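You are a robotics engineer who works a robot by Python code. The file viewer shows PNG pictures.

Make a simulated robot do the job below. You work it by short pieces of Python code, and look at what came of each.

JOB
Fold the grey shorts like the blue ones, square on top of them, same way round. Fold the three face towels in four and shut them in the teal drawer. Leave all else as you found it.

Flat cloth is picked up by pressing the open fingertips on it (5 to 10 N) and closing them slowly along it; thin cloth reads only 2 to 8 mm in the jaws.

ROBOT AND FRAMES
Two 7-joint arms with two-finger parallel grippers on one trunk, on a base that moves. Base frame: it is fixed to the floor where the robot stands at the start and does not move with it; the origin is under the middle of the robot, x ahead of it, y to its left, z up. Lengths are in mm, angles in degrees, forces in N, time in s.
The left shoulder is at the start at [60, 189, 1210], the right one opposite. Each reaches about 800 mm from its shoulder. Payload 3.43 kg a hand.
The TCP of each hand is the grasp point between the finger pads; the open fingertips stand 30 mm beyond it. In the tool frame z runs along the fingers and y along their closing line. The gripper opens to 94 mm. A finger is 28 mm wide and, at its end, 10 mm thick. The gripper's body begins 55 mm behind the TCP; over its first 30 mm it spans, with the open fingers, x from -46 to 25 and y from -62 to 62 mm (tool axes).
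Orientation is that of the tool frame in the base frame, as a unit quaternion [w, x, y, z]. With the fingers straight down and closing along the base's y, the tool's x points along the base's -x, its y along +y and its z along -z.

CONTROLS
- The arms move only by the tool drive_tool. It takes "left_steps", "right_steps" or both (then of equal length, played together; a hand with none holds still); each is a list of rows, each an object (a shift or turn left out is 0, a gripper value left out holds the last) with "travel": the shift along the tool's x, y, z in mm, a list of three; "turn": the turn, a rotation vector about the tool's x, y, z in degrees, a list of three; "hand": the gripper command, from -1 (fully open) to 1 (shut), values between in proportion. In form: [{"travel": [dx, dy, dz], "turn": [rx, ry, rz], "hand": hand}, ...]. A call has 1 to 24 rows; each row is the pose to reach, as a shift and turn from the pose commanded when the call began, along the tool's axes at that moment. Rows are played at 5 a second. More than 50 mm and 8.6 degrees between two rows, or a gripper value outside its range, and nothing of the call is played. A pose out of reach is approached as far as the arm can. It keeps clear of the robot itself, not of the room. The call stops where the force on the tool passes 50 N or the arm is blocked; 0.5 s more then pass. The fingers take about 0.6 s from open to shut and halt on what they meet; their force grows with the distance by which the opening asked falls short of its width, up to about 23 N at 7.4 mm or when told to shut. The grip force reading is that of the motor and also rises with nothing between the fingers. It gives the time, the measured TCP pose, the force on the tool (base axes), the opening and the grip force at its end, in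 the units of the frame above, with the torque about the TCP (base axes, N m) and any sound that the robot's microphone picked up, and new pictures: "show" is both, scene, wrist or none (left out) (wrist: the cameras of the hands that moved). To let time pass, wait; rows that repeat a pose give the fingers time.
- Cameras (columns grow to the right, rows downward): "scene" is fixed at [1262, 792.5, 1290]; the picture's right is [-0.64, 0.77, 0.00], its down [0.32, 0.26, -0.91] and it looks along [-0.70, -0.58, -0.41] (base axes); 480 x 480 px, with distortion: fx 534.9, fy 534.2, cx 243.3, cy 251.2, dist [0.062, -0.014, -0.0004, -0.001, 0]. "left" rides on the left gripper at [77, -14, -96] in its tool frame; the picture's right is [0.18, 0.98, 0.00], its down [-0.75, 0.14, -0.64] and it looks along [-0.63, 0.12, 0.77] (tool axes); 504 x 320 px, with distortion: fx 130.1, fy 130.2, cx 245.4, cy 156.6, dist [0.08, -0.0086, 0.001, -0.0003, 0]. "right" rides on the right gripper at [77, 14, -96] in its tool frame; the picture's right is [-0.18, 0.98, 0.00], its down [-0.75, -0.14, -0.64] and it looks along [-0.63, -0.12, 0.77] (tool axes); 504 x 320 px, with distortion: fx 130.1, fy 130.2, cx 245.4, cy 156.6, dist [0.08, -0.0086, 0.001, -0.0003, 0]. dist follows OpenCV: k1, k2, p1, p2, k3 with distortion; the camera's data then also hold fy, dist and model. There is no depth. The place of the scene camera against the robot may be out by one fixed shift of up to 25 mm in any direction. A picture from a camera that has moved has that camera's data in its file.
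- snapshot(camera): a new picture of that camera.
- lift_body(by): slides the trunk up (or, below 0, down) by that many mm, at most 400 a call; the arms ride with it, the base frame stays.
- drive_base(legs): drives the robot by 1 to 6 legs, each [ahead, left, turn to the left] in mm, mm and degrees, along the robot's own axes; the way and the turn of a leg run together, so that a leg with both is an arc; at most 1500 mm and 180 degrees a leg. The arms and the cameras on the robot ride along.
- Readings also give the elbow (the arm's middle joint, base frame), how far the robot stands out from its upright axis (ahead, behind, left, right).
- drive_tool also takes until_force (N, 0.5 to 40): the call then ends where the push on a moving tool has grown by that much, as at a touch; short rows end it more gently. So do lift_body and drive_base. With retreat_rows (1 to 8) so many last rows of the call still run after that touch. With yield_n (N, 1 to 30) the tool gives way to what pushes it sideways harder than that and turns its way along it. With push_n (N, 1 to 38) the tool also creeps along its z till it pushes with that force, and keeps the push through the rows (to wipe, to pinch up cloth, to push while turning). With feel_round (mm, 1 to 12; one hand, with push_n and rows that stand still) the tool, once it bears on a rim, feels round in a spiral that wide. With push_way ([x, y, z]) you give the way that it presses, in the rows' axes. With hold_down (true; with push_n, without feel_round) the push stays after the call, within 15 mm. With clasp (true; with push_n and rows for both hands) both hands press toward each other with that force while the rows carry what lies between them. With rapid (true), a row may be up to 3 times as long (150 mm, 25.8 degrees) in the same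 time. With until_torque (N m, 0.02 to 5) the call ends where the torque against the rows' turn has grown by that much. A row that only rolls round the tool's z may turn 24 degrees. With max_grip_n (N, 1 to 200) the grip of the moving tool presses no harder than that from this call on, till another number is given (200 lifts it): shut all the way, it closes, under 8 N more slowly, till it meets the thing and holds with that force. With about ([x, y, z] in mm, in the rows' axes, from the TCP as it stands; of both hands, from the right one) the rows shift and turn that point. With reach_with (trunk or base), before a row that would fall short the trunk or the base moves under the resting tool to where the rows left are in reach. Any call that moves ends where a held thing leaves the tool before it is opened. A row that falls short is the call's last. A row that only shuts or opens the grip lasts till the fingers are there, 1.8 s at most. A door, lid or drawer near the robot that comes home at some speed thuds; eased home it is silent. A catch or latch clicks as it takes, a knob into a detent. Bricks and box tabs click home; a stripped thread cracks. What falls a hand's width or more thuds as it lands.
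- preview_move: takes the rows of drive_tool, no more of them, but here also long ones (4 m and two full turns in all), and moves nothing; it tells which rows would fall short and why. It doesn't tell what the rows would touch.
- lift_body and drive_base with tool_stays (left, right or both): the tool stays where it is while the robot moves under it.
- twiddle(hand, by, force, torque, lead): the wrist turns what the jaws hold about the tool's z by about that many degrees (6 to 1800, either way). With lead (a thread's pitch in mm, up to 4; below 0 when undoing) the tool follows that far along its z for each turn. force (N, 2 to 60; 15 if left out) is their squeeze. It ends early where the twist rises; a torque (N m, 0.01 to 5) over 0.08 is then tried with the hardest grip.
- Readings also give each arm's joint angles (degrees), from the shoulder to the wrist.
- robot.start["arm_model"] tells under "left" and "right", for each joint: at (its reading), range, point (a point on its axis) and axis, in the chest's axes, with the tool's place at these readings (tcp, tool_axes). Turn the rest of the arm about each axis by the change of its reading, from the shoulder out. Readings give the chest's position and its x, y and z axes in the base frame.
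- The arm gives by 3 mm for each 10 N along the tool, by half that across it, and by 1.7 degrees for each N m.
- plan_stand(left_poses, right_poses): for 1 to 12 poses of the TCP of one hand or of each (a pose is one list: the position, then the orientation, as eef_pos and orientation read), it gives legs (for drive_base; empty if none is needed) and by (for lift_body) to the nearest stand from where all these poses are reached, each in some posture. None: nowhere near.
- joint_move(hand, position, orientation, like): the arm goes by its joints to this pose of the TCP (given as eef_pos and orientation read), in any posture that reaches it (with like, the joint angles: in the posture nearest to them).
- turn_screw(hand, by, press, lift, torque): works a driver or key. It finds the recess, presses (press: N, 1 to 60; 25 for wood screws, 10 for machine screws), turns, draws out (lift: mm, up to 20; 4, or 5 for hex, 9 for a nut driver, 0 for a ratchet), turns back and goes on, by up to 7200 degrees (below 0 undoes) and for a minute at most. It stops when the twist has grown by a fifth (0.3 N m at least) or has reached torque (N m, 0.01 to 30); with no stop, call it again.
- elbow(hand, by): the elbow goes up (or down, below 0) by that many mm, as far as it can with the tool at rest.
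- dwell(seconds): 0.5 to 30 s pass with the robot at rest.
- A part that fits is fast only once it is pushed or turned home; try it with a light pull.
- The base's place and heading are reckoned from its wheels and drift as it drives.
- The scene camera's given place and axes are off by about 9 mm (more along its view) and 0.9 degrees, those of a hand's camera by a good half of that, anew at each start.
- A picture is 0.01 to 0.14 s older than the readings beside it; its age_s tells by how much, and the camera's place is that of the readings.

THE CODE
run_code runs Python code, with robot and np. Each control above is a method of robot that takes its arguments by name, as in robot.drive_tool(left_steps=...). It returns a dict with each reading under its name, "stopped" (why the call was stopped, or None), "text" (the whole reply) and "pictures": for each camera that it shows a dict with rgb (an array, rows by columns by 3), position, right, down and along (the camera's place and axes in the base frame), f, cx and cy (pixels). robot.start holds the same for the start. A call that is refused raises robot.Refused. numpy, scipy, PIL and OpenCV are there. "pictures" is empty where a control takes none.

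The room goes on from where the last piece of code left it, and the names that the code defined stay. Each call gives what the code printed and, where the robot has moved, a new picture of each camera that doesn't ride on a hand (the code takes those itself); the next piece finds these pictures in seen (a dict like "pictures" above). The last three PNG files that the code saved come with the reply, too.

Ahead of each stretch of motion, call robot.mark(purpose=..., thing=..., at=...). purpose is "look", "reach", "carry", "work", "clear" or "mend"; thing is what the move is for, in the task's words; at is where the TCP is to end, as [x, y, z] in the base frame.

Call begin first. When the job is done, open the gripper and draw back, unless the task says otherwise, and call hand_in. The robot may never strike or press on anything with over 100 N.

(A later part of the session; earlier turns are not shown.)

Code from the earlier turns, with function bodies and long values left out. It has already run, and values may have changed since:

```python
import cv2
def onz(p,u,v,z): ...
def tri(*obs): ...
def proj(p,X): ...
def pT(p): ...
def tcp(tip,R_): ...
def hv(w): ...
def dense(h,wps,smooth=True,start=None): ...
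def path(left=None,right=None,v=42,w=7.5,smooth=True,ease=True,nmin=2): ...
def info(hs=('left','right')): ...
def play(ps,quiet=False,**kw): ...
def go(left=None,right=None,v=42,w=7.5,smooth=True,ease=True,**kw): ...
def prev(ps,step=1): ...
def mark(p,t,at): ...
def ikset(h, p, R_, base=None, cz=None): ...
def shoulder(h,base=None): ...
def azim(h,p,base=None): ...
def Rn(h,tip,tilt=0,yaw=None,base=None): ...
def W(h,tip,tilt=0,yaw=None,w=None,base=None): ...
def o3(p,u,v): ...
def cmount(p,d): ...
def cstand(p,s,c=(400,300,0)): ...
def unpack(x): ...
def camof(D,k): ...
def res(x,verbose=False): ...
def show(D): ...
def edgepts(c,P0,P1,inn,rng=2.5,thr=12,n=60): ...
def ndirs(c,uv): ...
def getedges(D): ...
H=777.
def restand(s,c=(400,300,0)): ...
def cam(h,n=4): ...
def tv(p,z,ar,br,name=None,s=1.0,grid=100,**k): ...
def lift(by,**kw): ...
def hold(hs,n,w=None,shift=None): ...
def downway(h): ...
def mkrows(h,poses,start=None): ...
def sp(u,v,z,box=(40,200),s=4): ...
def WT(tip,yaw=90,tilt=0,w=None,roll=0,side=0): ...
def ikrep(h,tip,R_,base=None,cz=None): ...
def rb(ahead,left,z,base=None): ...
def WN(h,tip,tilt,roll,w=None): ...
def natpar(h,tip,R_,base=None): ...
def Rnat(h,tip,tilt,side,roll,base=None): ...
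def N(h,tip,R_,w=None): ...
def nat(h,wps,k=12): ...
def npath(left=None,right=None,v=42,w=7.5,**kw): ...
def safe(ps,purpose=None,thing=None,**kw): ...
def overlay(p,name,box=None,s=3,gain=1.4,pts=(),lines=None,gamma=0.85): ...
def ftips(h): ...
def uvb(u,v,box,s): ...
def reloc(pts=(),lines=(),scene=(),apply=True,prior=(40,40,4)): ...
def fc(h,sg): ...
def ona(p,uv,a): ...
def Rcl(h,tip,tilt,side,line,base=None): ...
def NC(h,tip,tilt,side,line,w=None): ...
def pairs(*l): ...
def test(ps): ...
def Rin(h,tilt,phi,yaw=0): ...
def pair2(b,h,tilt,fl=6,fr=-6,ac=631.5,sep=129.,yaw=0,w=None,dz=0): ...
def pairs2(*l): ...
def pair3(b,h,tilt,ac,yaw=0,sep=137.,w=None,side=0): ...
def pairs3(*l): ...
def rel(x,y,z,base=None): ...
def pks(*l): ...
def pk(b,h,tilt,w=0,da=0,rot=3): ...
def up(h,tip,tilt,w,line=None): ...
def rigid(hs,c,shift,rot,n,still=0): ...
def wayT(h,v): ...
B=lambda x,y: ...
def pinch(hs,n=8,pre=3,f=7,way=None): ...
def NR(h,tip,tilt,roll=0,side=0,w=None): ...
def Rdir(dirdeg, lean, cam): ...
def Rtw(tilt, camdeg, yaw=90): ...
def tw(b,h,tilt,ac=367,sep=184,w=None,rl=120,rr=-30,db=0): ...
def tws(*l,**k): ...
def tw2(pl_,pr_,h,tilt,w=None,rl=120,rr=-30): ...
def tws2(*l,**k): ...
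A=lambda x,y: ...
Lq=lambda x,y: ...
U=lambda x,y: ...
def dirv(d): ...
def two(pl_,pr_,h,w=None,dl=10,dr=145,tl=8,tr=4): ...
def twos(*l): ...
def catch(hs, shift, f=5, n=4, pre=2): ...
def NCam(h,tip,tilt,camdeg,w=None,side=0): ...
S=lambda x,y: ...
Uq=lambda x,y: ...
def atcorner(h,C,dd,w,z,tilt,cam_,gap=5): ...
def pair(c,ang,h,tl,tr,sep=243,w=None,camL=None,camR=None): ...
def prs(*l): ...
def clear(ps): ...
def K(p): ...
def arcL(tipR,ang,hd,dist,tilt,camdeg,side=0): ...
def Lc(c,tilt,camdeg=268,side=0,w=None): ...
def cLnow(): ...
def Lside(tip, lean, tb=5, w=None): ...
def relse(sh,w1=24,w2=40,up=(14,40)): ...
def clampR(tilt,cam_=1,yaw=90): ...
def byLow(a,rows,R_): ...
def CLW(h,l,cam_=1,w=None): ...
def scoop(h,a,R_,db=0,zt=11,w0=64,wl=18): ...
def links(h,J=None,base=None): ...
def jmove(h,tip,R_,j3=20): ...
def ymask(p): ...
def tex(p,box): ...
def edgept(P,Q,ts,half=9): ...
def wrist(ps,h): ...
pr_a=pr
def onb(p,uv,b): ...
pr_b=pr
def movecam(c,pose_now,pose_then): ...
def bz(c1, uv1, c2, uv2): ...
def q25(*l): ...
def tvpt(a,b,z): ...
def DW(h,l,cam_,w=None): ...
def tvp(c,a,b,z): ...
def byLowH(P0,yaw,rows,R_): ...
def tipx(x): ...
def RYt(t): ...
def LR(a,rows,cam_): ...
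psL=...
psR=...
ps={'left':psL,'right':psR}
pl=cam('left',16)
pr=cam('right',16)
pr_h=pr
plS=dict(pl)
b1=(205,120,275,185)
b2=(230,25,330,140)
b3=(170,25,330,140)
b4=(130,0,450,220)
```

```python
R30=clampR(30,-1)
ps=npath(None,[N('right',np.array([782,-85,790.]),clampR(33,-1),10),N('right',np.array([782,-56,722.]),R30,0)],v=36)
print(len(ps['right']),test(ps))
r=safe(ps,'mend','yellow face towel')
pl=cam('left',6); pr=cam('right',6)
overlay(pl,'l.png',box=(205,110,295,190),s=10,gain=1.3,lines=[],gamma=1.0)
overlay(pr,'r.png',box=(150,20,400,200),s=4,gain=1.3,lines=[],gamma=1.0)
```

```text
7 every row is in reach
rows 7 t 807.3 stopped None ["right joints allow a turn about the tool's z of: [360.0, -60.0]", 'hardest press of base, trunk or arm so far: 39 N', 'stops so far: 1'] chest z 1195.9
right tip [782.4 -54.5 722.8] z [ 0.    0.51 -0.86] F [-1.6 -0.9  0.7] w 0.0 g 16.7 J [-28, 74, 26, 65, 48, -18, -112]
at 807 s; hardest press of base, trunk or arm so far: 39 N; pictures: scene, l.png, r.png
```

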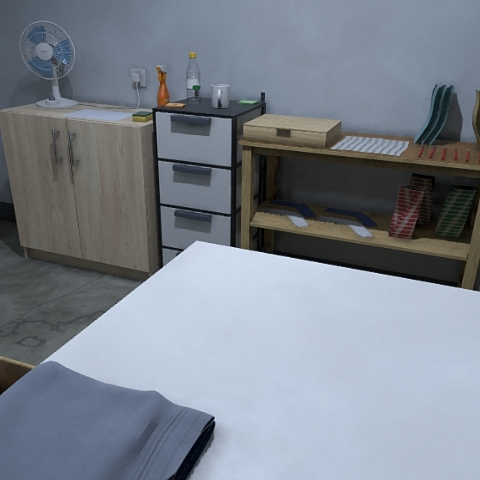

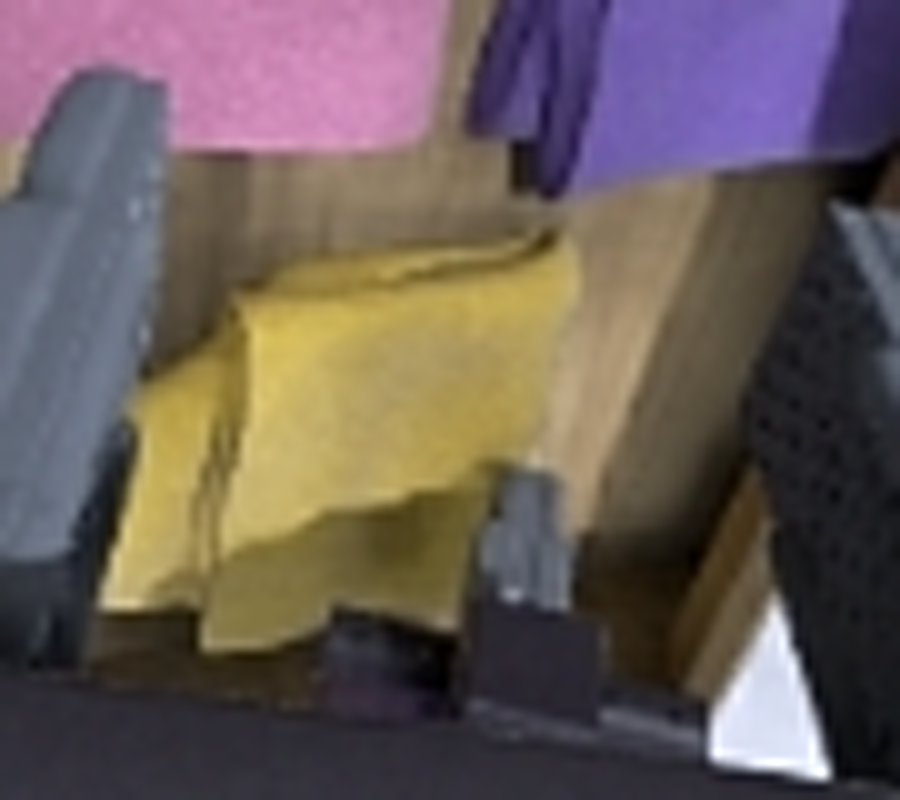

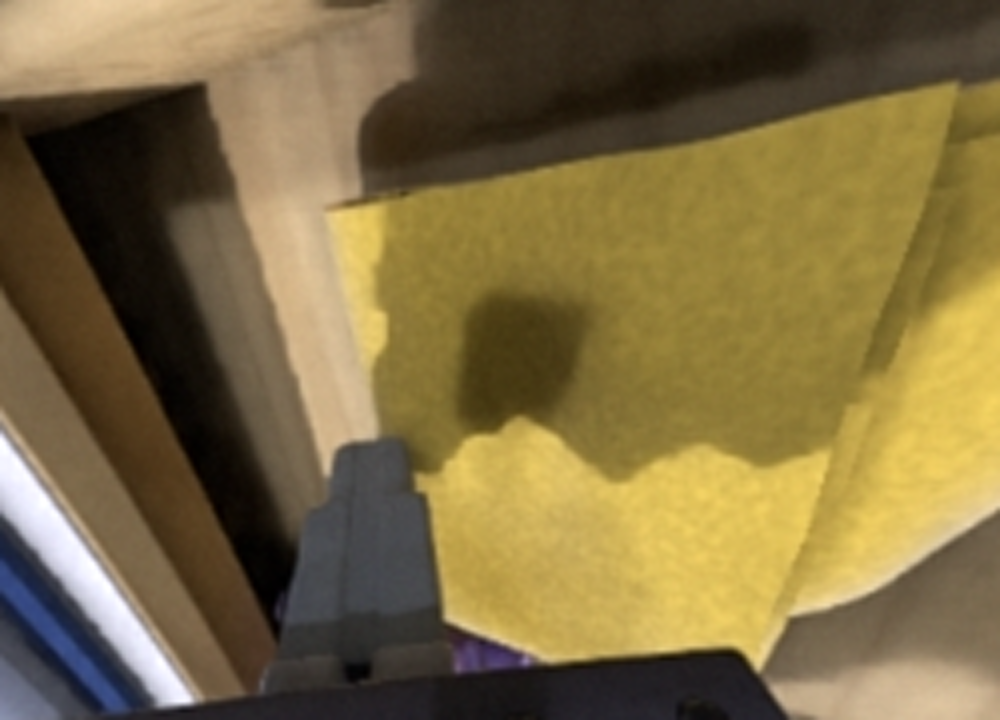

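```python
bq=(150,20,400,200)
print('fold',[onz(pr,*uvb(372,400,bq,4),z).round().tolist() for z in (705,712)],'top end',onz(pr,*uvb(958,85,bq,4),708).round(),onz(pr,*uvb(830,450,bq,4),704).round(), 'fold corner',tri((pr,)+uvb(328,210,bq,4),(pr_h,)+uvb(85,293,b2,9)))
pr_i=pr
ps={'right':[(tcp(np.array([782,b,z]),R30),R30,1.0) for b,z in [(-59,720),(-60,716),(-60,713),(-60,711),(-60,709),(-60,707),(-60,705)]]}
r=safe(ps,'mend','yellow face towel',until_force=1.5)
pr=cam('right',6)
overlay(pr,'r.png',box=(150,20,450,200),s=3.5,gain=1.3,lines=[],gamma=1.0)
```

```text
fold [[796.0, -44.0, 705.0], [800.0, -49.0, 712.0]] top end [ 845. -146.  708.] [ 791. -150.  704.] fold corner (array([839.7, -23.3, 678.8]), [0.2, 0.2])
rows 7 t 809.1 stopped None ["right joints allow a turn about the tool's z of: [360.0, -60.0]", 'hardest press of base, trunk or arm so far: 39 N', 'stops so far: 1'] chest z 1195.9
right tip [782.4 -59.9 704.9] z [-0.    0.5  -0.87] F [-1.6 -0.7  0.6] w 0.0 g 16.8 J [-28, 77, 26, 63, 46, -18, -111]
at 809 s; hardest press of base, trunk or arm so far: 39 N; pictures: scene, r.png
```

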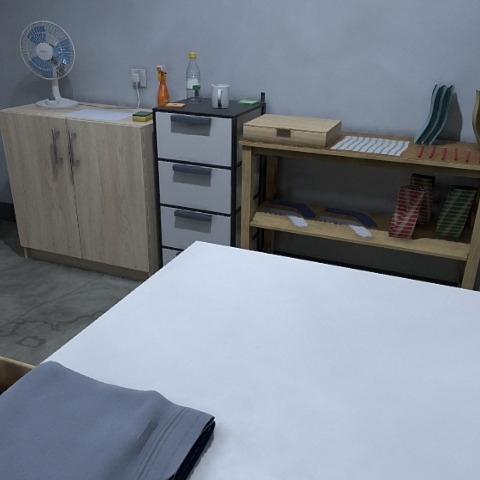

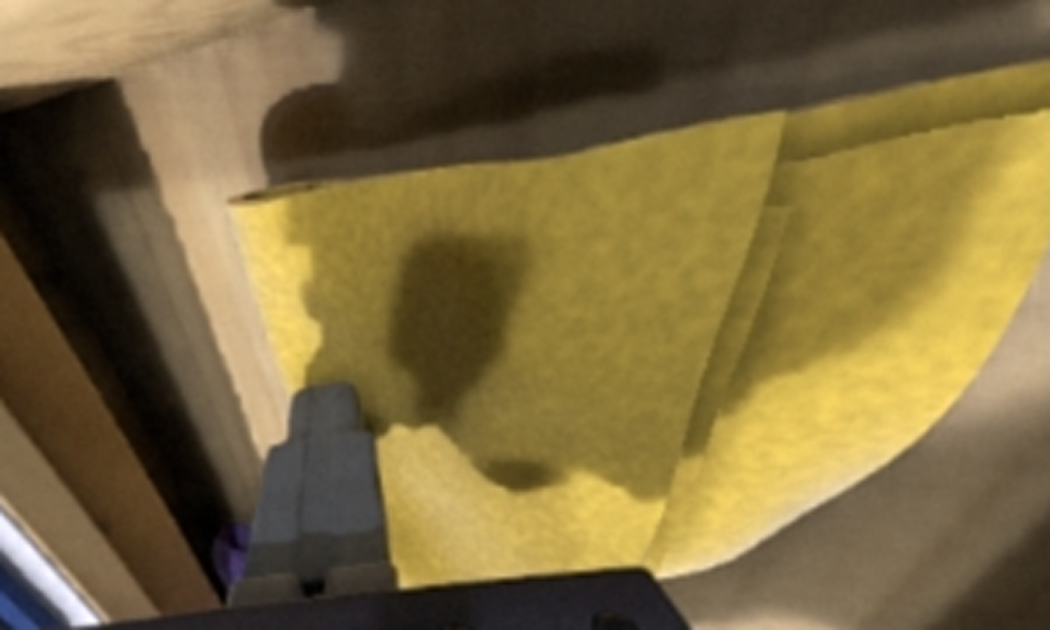

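```python
pr_j=pr
ps={'right':[(tcp(np.array([782,b,z]),R30),R30,1.0) for b,z in [(-63,704),(-68,703.5),(-73,703.5),(-77,703.5)]]}
r=safe(ps,'mend','yellow face towel')
pr=cam('right',6)
tv(pr_j,700,(700,880),(-230,-10),'t.png',s=3.5,grid=20,gain=1.3)
tv(pr,700,(700,880),(-230,-10),'t2.png',s=3.5,grid=20,gain=1.3)
```

```text
rows 4 t 810.4 stopped None ["right joints allow a turn about the tool's z of: [350.0, -70.0]", 'hardest press of base, trunk or arm so far: 39 N', 'stops so far: 1'] chest z 1195.9
right tip [781.2 -76.5 703.8] z [-0.    0.5  -0.87] F [-1.3 -0.   0.5] w 0.0 g 16.6 J [-29, 75, 30, 64, 43, -20, -106]
at 810 s; hardest press of base, trunk or arm so far: 39 N; pictures: scene, t.png, t2.png
```

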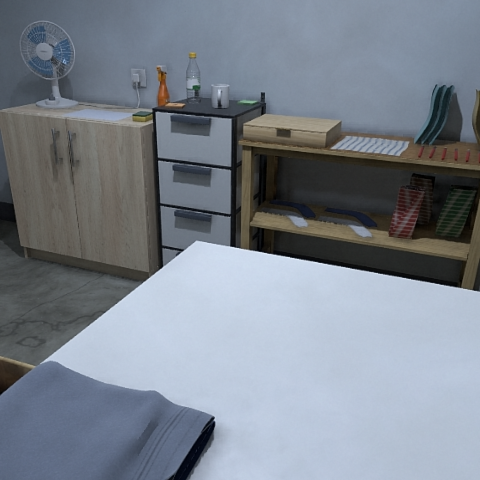

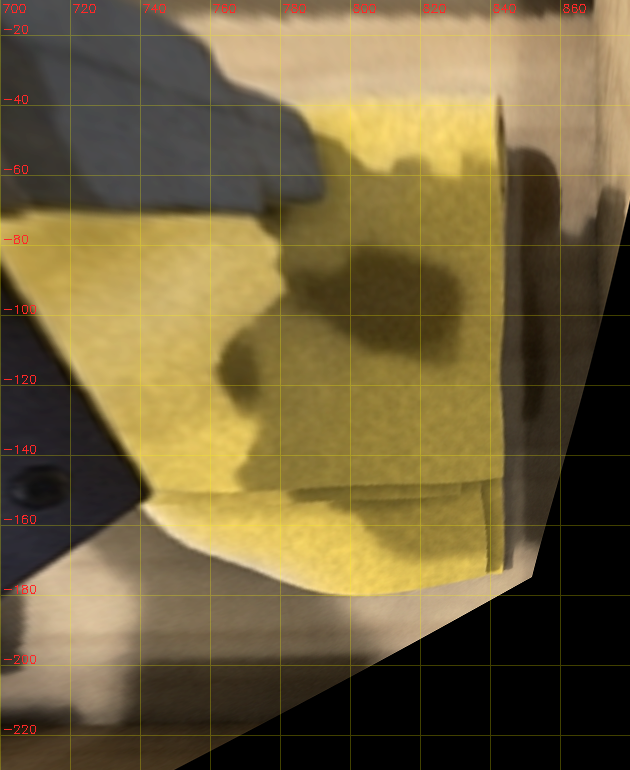

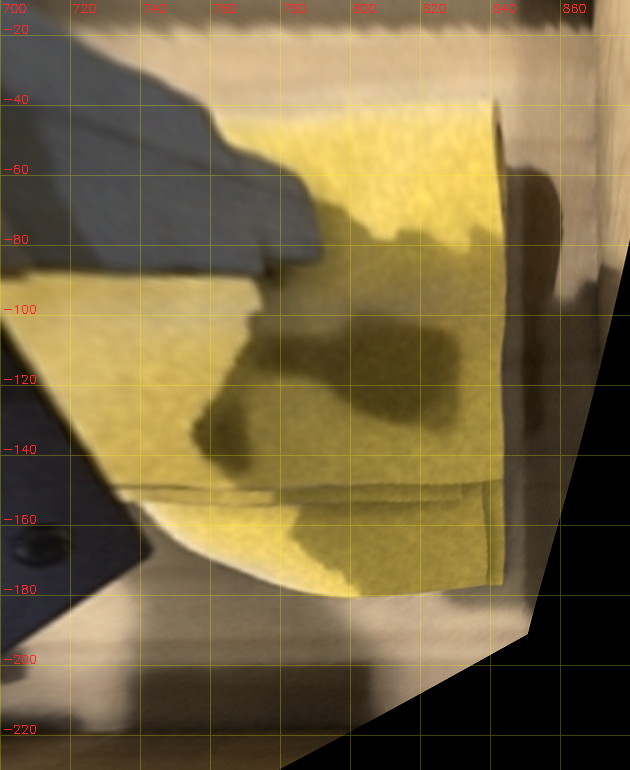

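```python
Lw=[N('left',np.array([594,-235,835.]),clampR(22,1),36),N('left',np.array([586,-278,785.]),clampR(21,1),8),N('left',np.array([583,-273,722.]),clampR(23,1),0)]
Rw=[N('right',np.array([782,-82,770.]),clampR(32,-1),10),N('right',np.array([810,-130,860.]),clampR(37,-1,95),45),N('right',np.array([835,-170,915.]),clampR(40,-1,100),70)]
ps=npath(Lw,Rw,v=38)
print(len(ps['left']),test(ps),clear(ps)); print(wrist(ps,'left').tolist(),wrist(ps,'right').tolist())
print([tipx(x).round().tolist()+[round((1-x[2])*47)] for x in ps['left']])
```

```text
8 every row is in reach 187.54075834421351
[[310.0, 181.0, -123.0], [280.0, 184.0, -137.0], [259.0, 187.0, -152.0], [243.0, 190.0, -167.0], [233.0, 192.0, -182.0], [231.0, 194.0, -205.0], [229.0, 195.0, -238.0], [229.0, 196.0, -258.0]] [[401.0, 1.0, -271.0], [394.0, 0.0, -239.0], [382.0, -5.0, -208.0], [361.0, -19.0, -182.0], [337.0, -35.0, -159.0], [315.0, -51.0, -135.0], [292.0, -71.0, -112.0], [280.0, -82.0, -101.0]]
[[598.0, -195.0, 856.0, 58], [595.0, -225.0, 841.0, 42], [592.0, -248.0, 825.0, 28], [589.0, -266.0, 810.0, 18], [587.0, -277.0, 794.0, 11], [585.0, -278.0, 771.0, 5], [584.0, -276.0, 741.0, 1], [583.0, -273.0, 722.0, 0]]
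at 810 s; hardest press of base, trunk or arm so far: 39 N; pictures: scene
```

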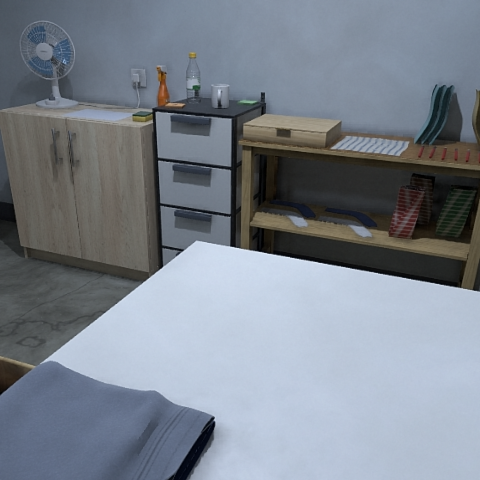

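```python
mark('reach','teal drawer',ps['left'][-1][0])
r=safe(ps)
pl=cam('left',4); pr=cam('right',8)
overlay(pr,'r.png',box=(150,0,450,220),s=3.5,gain=1.3,lines=[])
overlay(pl,'l.png',s=2,gain=1.3,pts=[(583,-251,722),(583,-251,761),(520,-251,761)])
tv(pr,704,(480,900),(-290,60),'t.png',s=2.2,grid=50,gain=1.3)
```

```text
rows 8 t 812.4 stopped None ["left joints allow a turn about the tool's z of: [80.0, -260.0]", "right joints allow a turn about the tool's z of: [270.0, -80.0]", 'hardest press of base, trunk or arm so far: 39 N', 'stops so far: 1'] chest z 1196.6
left tip [ 583.5 -272.5  720.8] z [ 0.    0.39 -0.92] F [ 0.1 -0.4  0.7] w 0.0 g 17.4 J [2, 48, 69, 86, -1, -47, -91]
right tip [ 834.8 -171.6  914.7] z [-0.1   0.64 -0.76] F [-2.  -0.1  0. ] w 70.0 g 0.1 J [-27, 16, 57, 107, 17, -40, -91]
at 812 s; hardest press of base, trunk or arm so far: 39 N; pictures: scene, r.png, l.png, t.png
```

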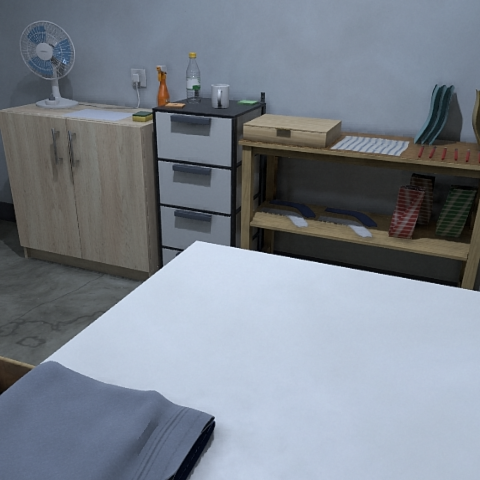

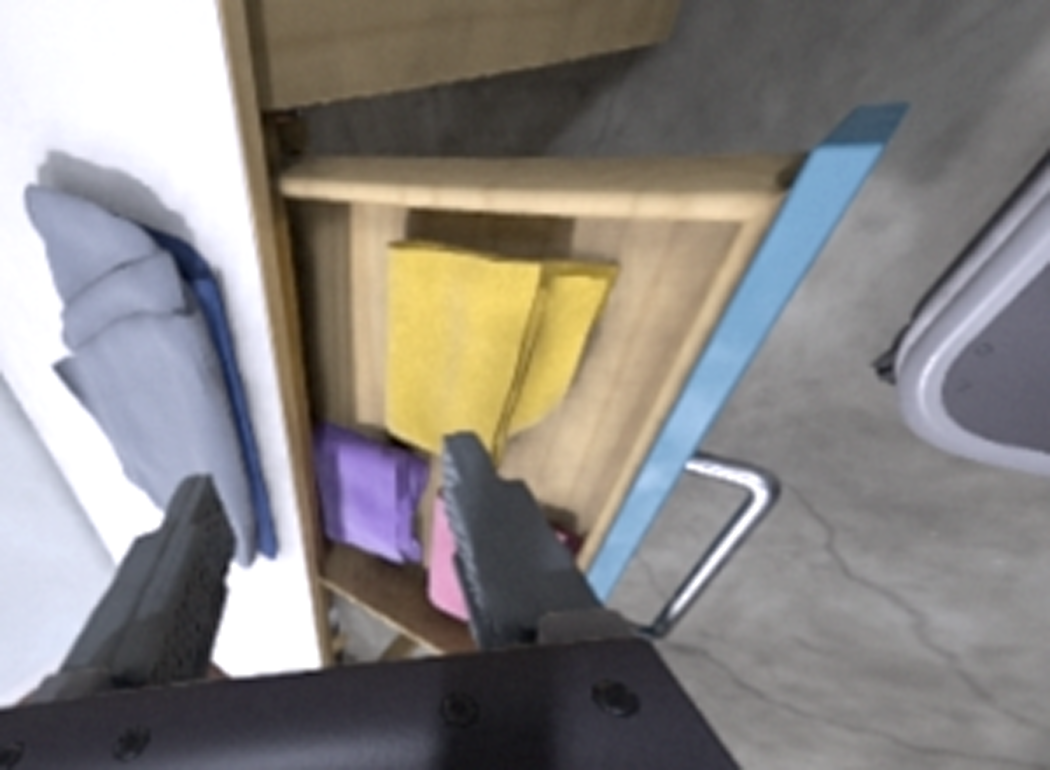

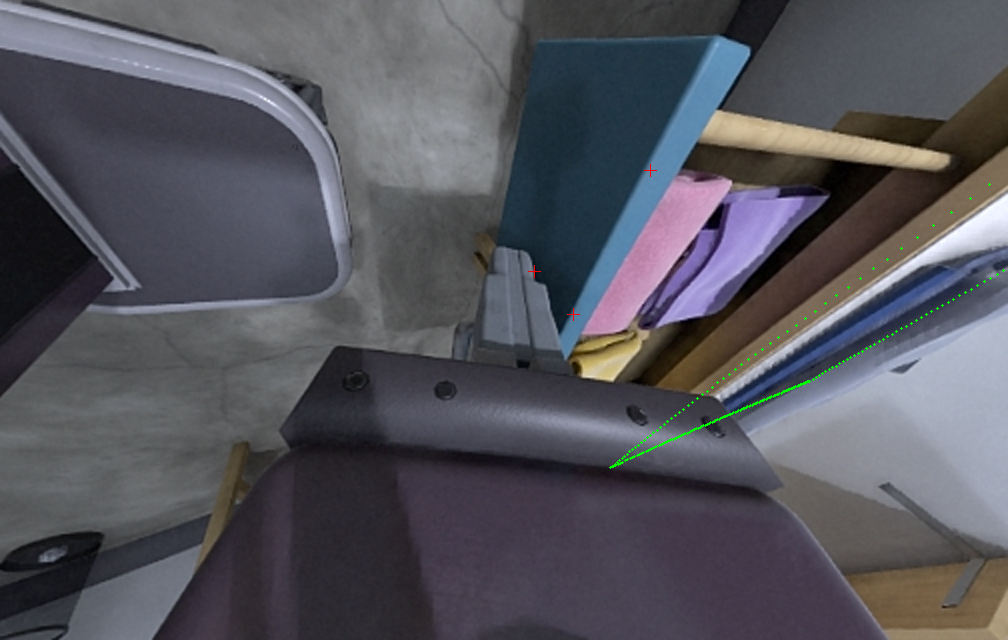

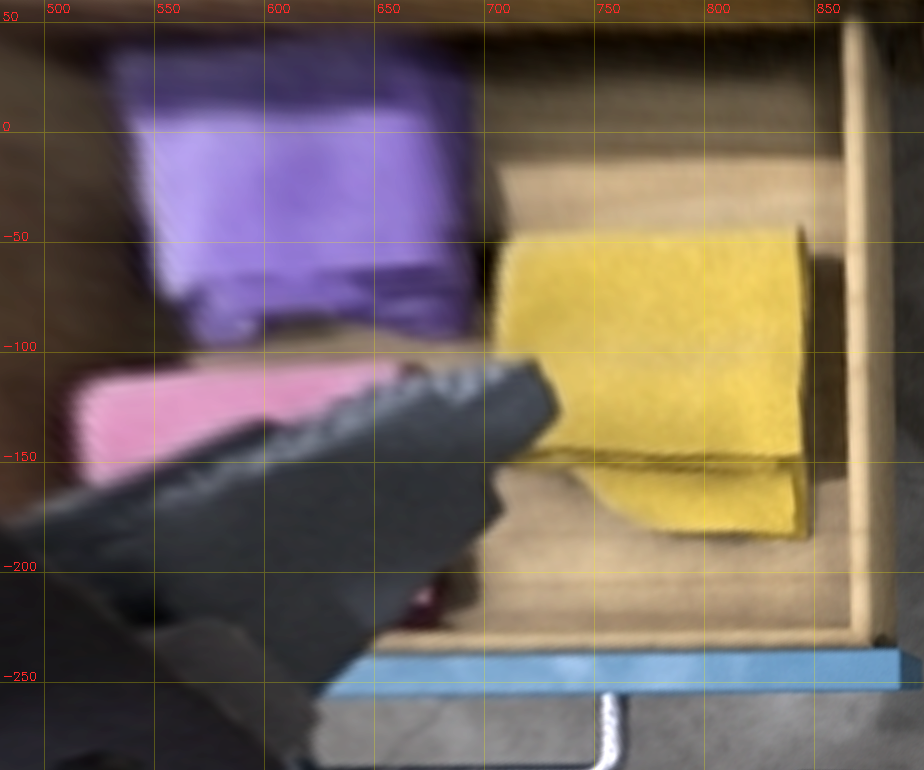

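```python
rows=[(-264,721,24),(-254,721,25),(-238,721,27),(-216,720,30),(-192,720,33),(-168,720,36),(-144,720,39),(-120,719,42),(-96,719,45),(-73,719,47),(-52,718,49),(-36,718,51),(-26,718,52)]
ps={'left':[(tcp(np.array([583,b,z]),clampR(t,1)),clampR(t,1),1.0) for b,z,t in rows]}
r=safe(ps,'work','teal drawer')
pl=cam('left',4); pr=cam('right',6)
overlay(pr,'r.png',box=(150,0,450,220),s=3.5,gain=1.3,lines=[])
overlay(pl,'l.png',s=2,gain=1.3,lines=[])
```

```text
rows 13 t 815.3 stopped None ["left joints allow a turn about the tool's z of: [80.0, -260.0]", 'hardest press of base, trunk or arm so far: 39 N', 'stops so far: 1'] chest z 1196.7
left tip [582.9 -26.2 718.4] z [-0.    0.79 -0.62] F [-1.5 -2.2 -0.8] w 0.0 g 17.2 J [1, 72, 52, 52, 0, -47, -90]
at 815 s; hardest press of base, trunk or arm so far: 39 N; pictures: scene, r.png, l.png
```

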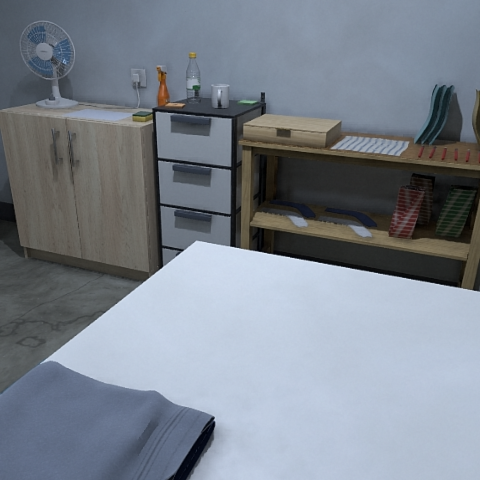

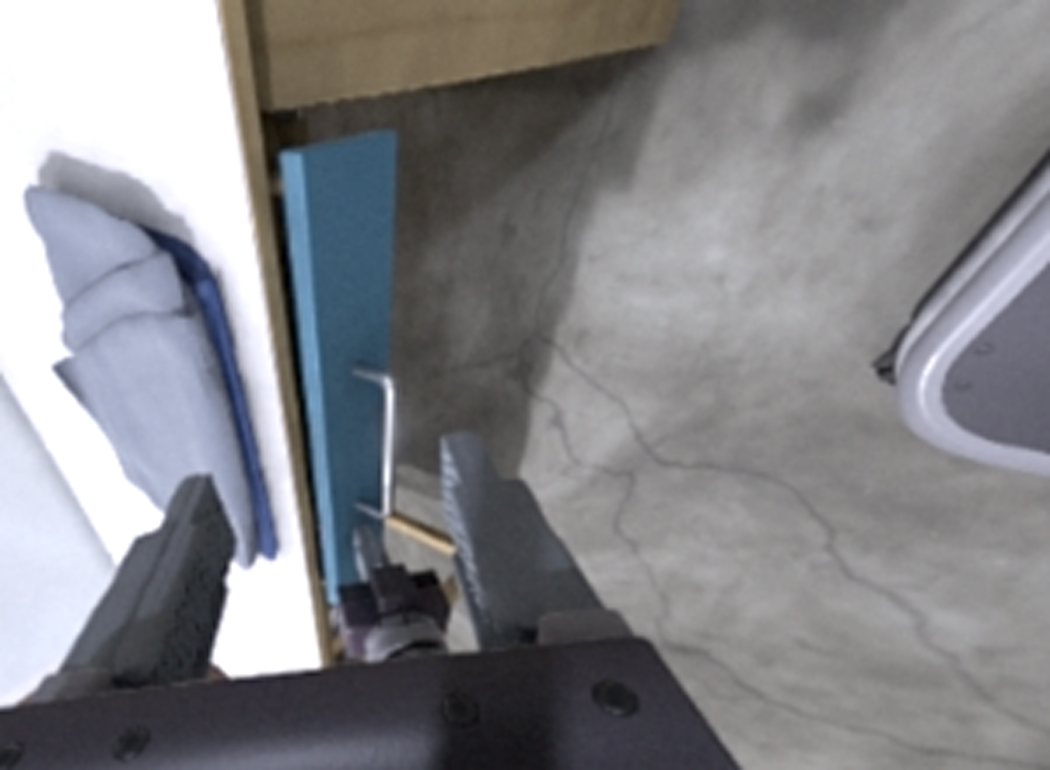

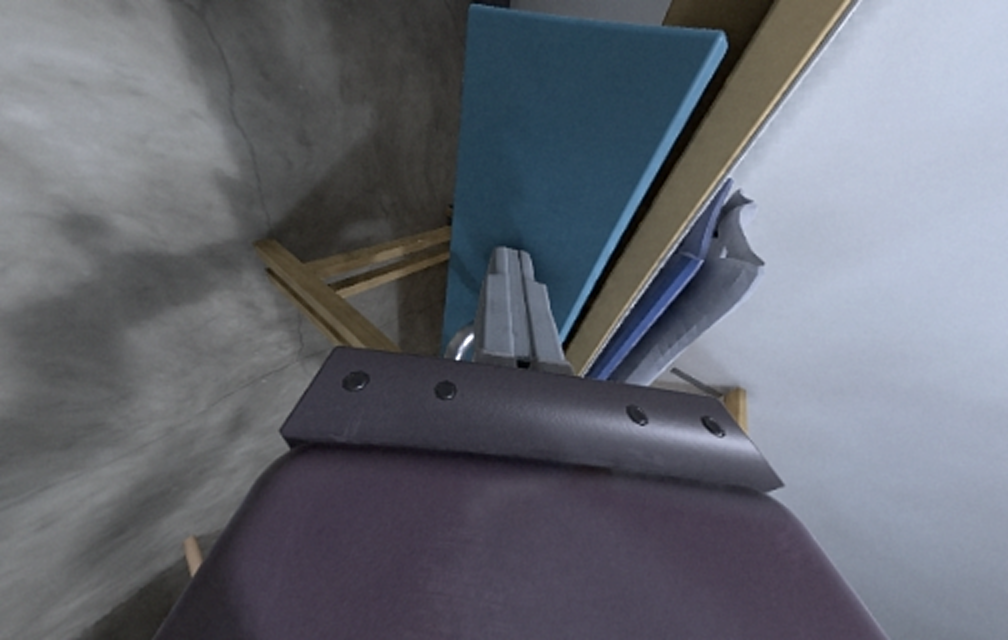

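```python
R52=clampR(52,1)
ps={'left':[(tcp(np.array([583,b,718.]),R52),R52,1.0) for b in (-18,-8,0,5,9,12,15,18,21,24)]}
r=safe(ps,'work','teal drawer',until_force=8)
pl=cam('left',4); pr=cam('right',8)
overlay(pr,'r.png',box=(200,0,320,190),s=5,gain=1.4,lines=[],pts=[(629,-21,714),(768,-21,714),(629,16,714),(768,16,714)])
overlay(pl,'l.png',s=2,gain=1.3,lines=[])
```

```text
rows 10 t 817.9 stopped stopped in row 8 (left hand): the force on the tool changed by as much as was asked; the commanded pose now lies on the row's line, as far along as the tool got ["left joints allow a turn about the tool's z of: [80.0, -260.0]", 'heard: thud', 'hardest press of base, trunk or arm so far: 39 N', 'stops so far: 1', "stopped in row 8 (left hand): the force on the tool changed by as much as was asked; the commanded pose now lies on the row's line, as far along as the tool got"] chest z 1196.7
left tip [582.9  10.8 718.9] z [ 0.    0.79 -0.61] F [-2.8 -3.7  1.1] w 0.0 g 17.5 J [2, 76, 46, 47, -1, -41, -89]
at 818 s; hardest press of base, trunk or arm so far: 39 N; pictures: scene, r.png, l.png
```

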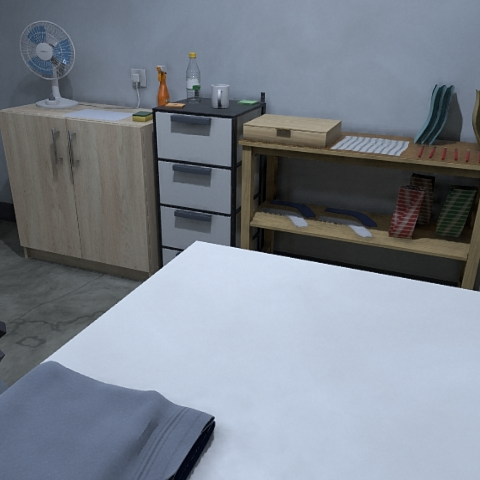

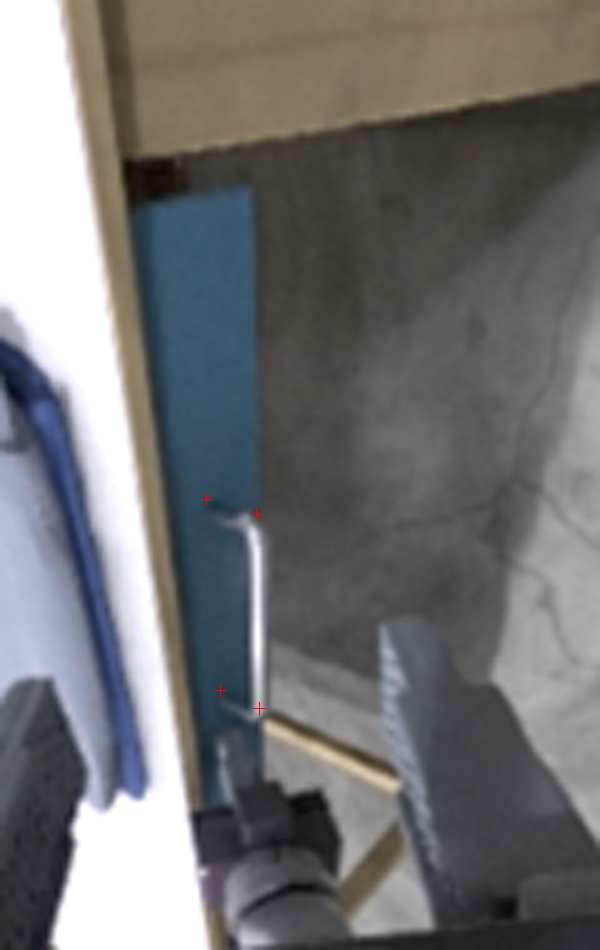

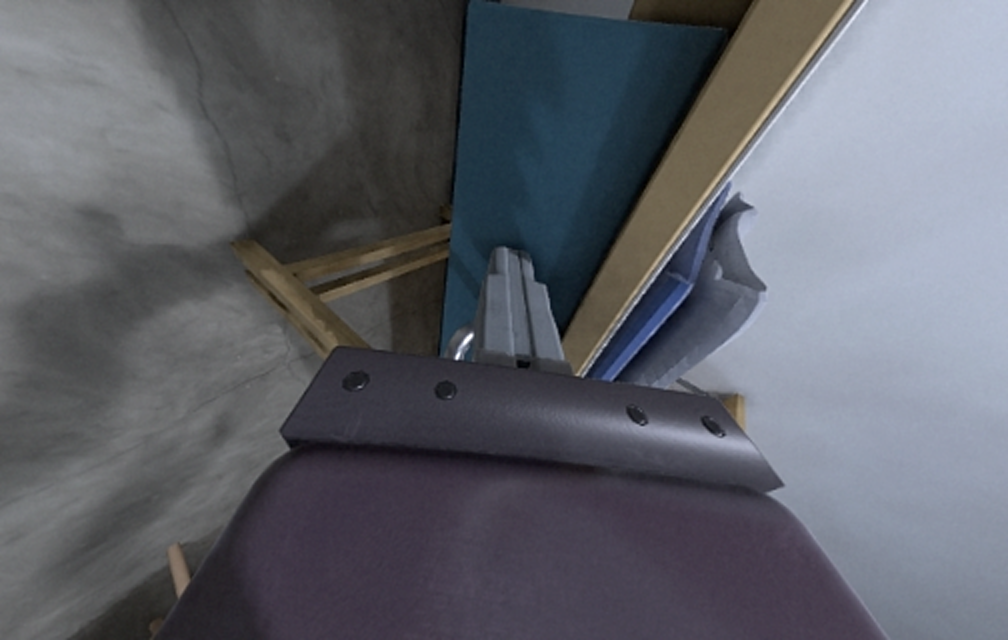

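```python
ps=npath([N('left',np.array([583,-45,735.]),clampR(52,1),10),N('left',np.array([584,-120,800.]),clampR(48,1),55),N('left',np.array([585,-170,880.]),clampR(42,1),90)],None,v=36)
mark('clear','teal drawer',ps['left'][-1][0])
r=safe(ps)
pl=cam('left',8); pr=cam('right',8); p=cam('scene',4)
overlay(pl,'l.png',s=2.5,gain=1.7,lines=[],gamma=0.7)
overlay(pr,'r.png',s=2.5,gain=1.5,lines=[],gamma=0.7)
overlay(pr_b,'r0.png',s=2,gain=1.5,lines=[],gamma=0.7)
print([l for l in r['text'].split('\n') if 'heard' in l])
```

```text
rows 8 t 820.0 stopped None ["left joints allow a turn about the tool's z of: [80.0, -260.0]", 'hardest press of base, trunk or arm so far: 39 N', 'stops so far: 1'] chest z 1196.7
left tip [ 585.2 -169.3  878.9] z [-0.    0.67 -0.74] F [-0.3 -0.2  0.7] w 90.1 g 0.1 J [1, 19, 66, 104, 0, -51, -90]
[]
at 820 s; hardest press of base, trunk or arm so far: 39 N; pictures: scene, l.png, r.png, r0.png
```

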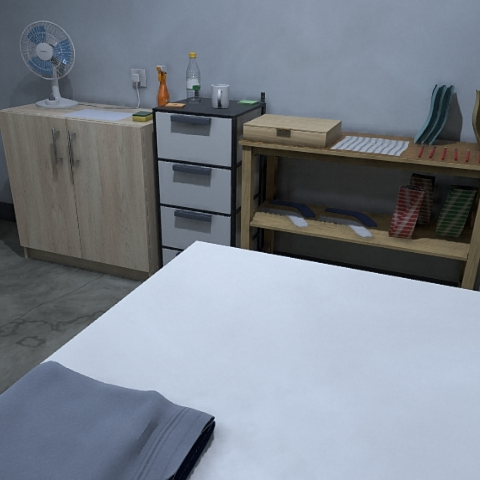

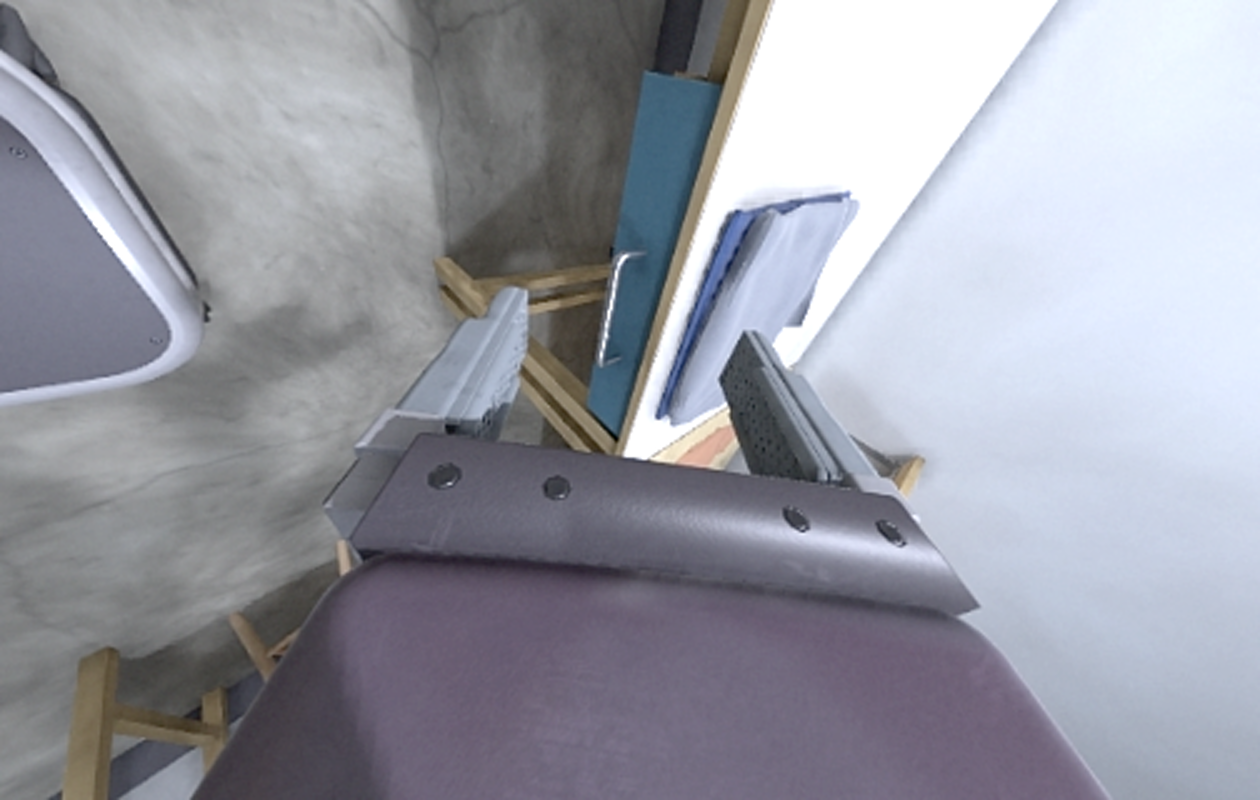

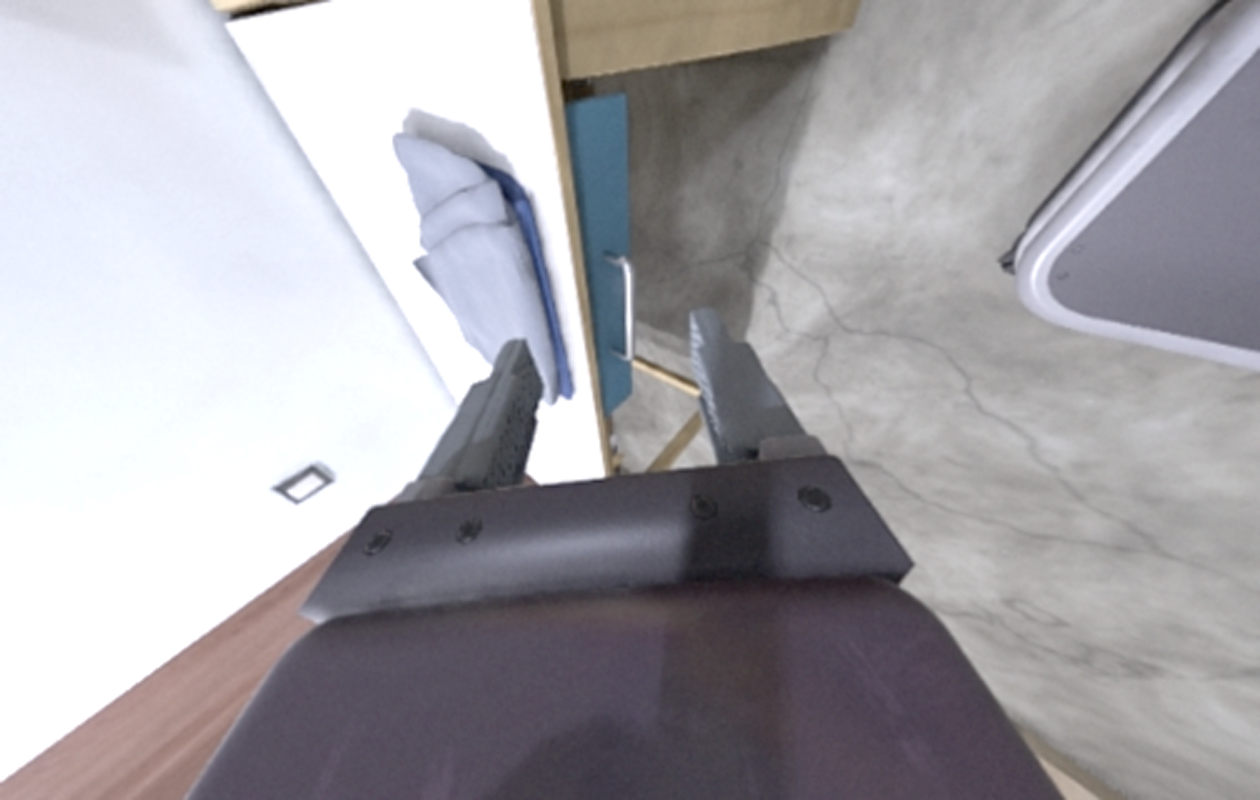

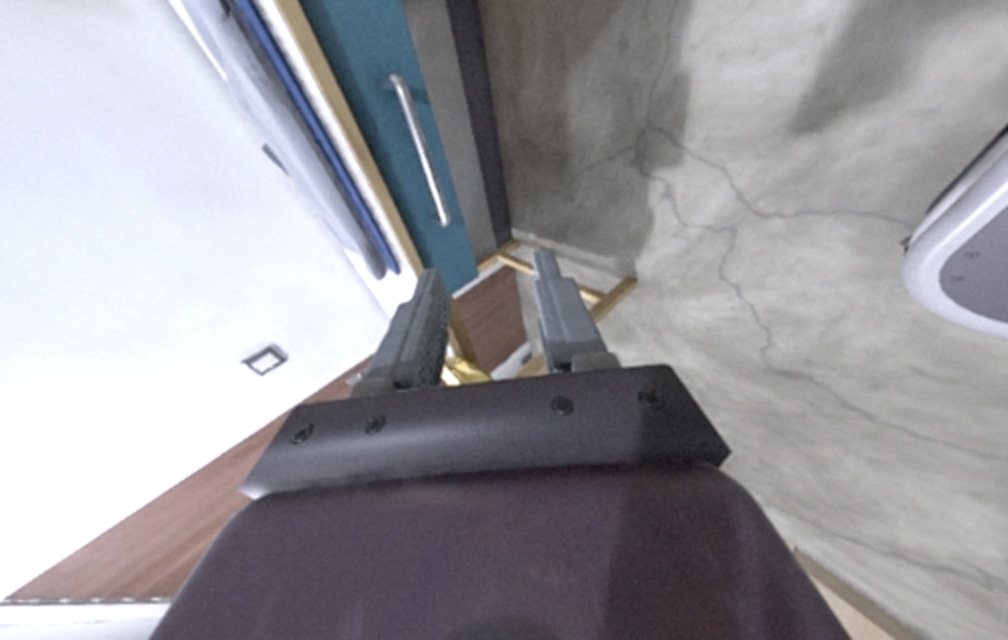

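```python
def prof(c,z,a):
    bs_=np.arange(-70,40,0.5); U=np.array([proj(c,np.array([a,b,z],float)) for b in bs_],np.float32)
    return bs_,cv2.remap(np.asarray(c['rgb']).astype(np.float32),U[None,:,0],U[None,:,1],cv2.INTER_LINEAR)[0]
for nm,c in (('before',pr_a),('now',pr)):
    e=[];h_=[]
    for a in (680,700,720,740):
        b_,v=prof(c,777,a); g=v[:,2]; th=(g[-30:-10].mean()+g[b_>-12].min())/2; i=np.where((g<th)&(b_<25))[0].max(); e.append(b_[i])
        b_,v=prof(c,714,a); m=(b_>-45)&(b_<0); h_.append(b_[m][v[m].sum(1).argmax()])
    print(nm,'edge',np.mean(e).round(1),'bar',np.mean(h_).round(1),'diff',(np.mean(h_)-np.mean(e)).round(1))
tv(pr,810,(500,920),(-20,360),'t.png',s=2,grid=50,gain=1.0)
info()
```

```text
before edge -0.8 bar -22.6 diff -21.9
now edge 1.0 bar -20.8 diff -21.8
left tip [ 585.2 -169.3  878.9] z [-0.    0.67 -0.74] F [-0.3 -0.2  0.7] w 90.1 g 0.1 J [1, 19, 66, 104, 0, -51, -90]
right tip [ 834.8 -171.4  914.7] z [-0.1   0.64 -0.76] F [-1.5 -0.4  0.5] w 70.0 g 0.0 J [-27, 16, 57, 107, 17, -40, -91]
at 820 s; hardest press of base, trunk or arm so far: 39 N; pictures: t.png
```

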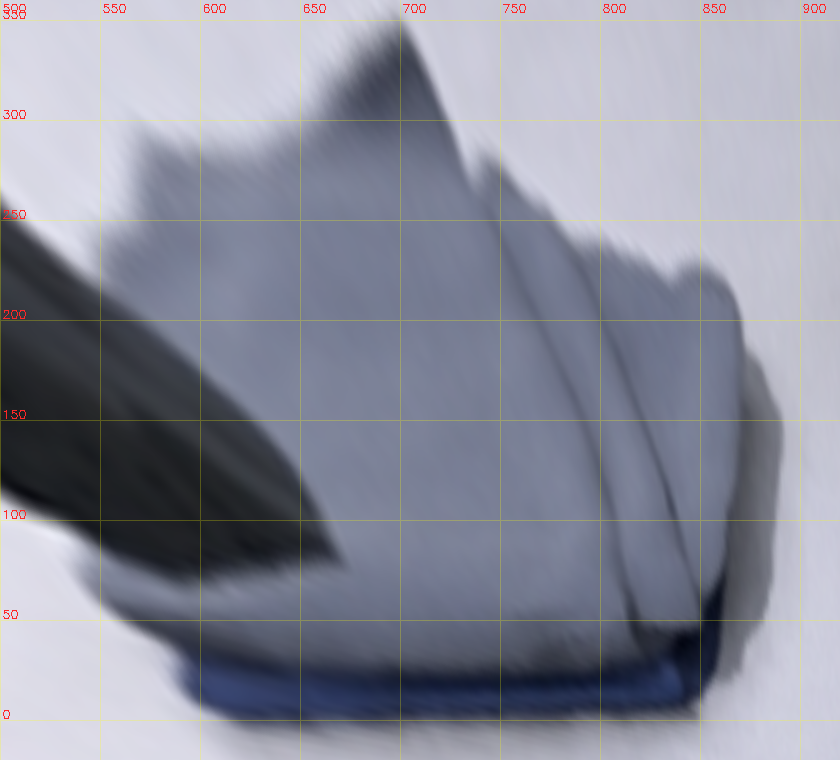

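Request:
hand_in()

```text
Handed in.
```

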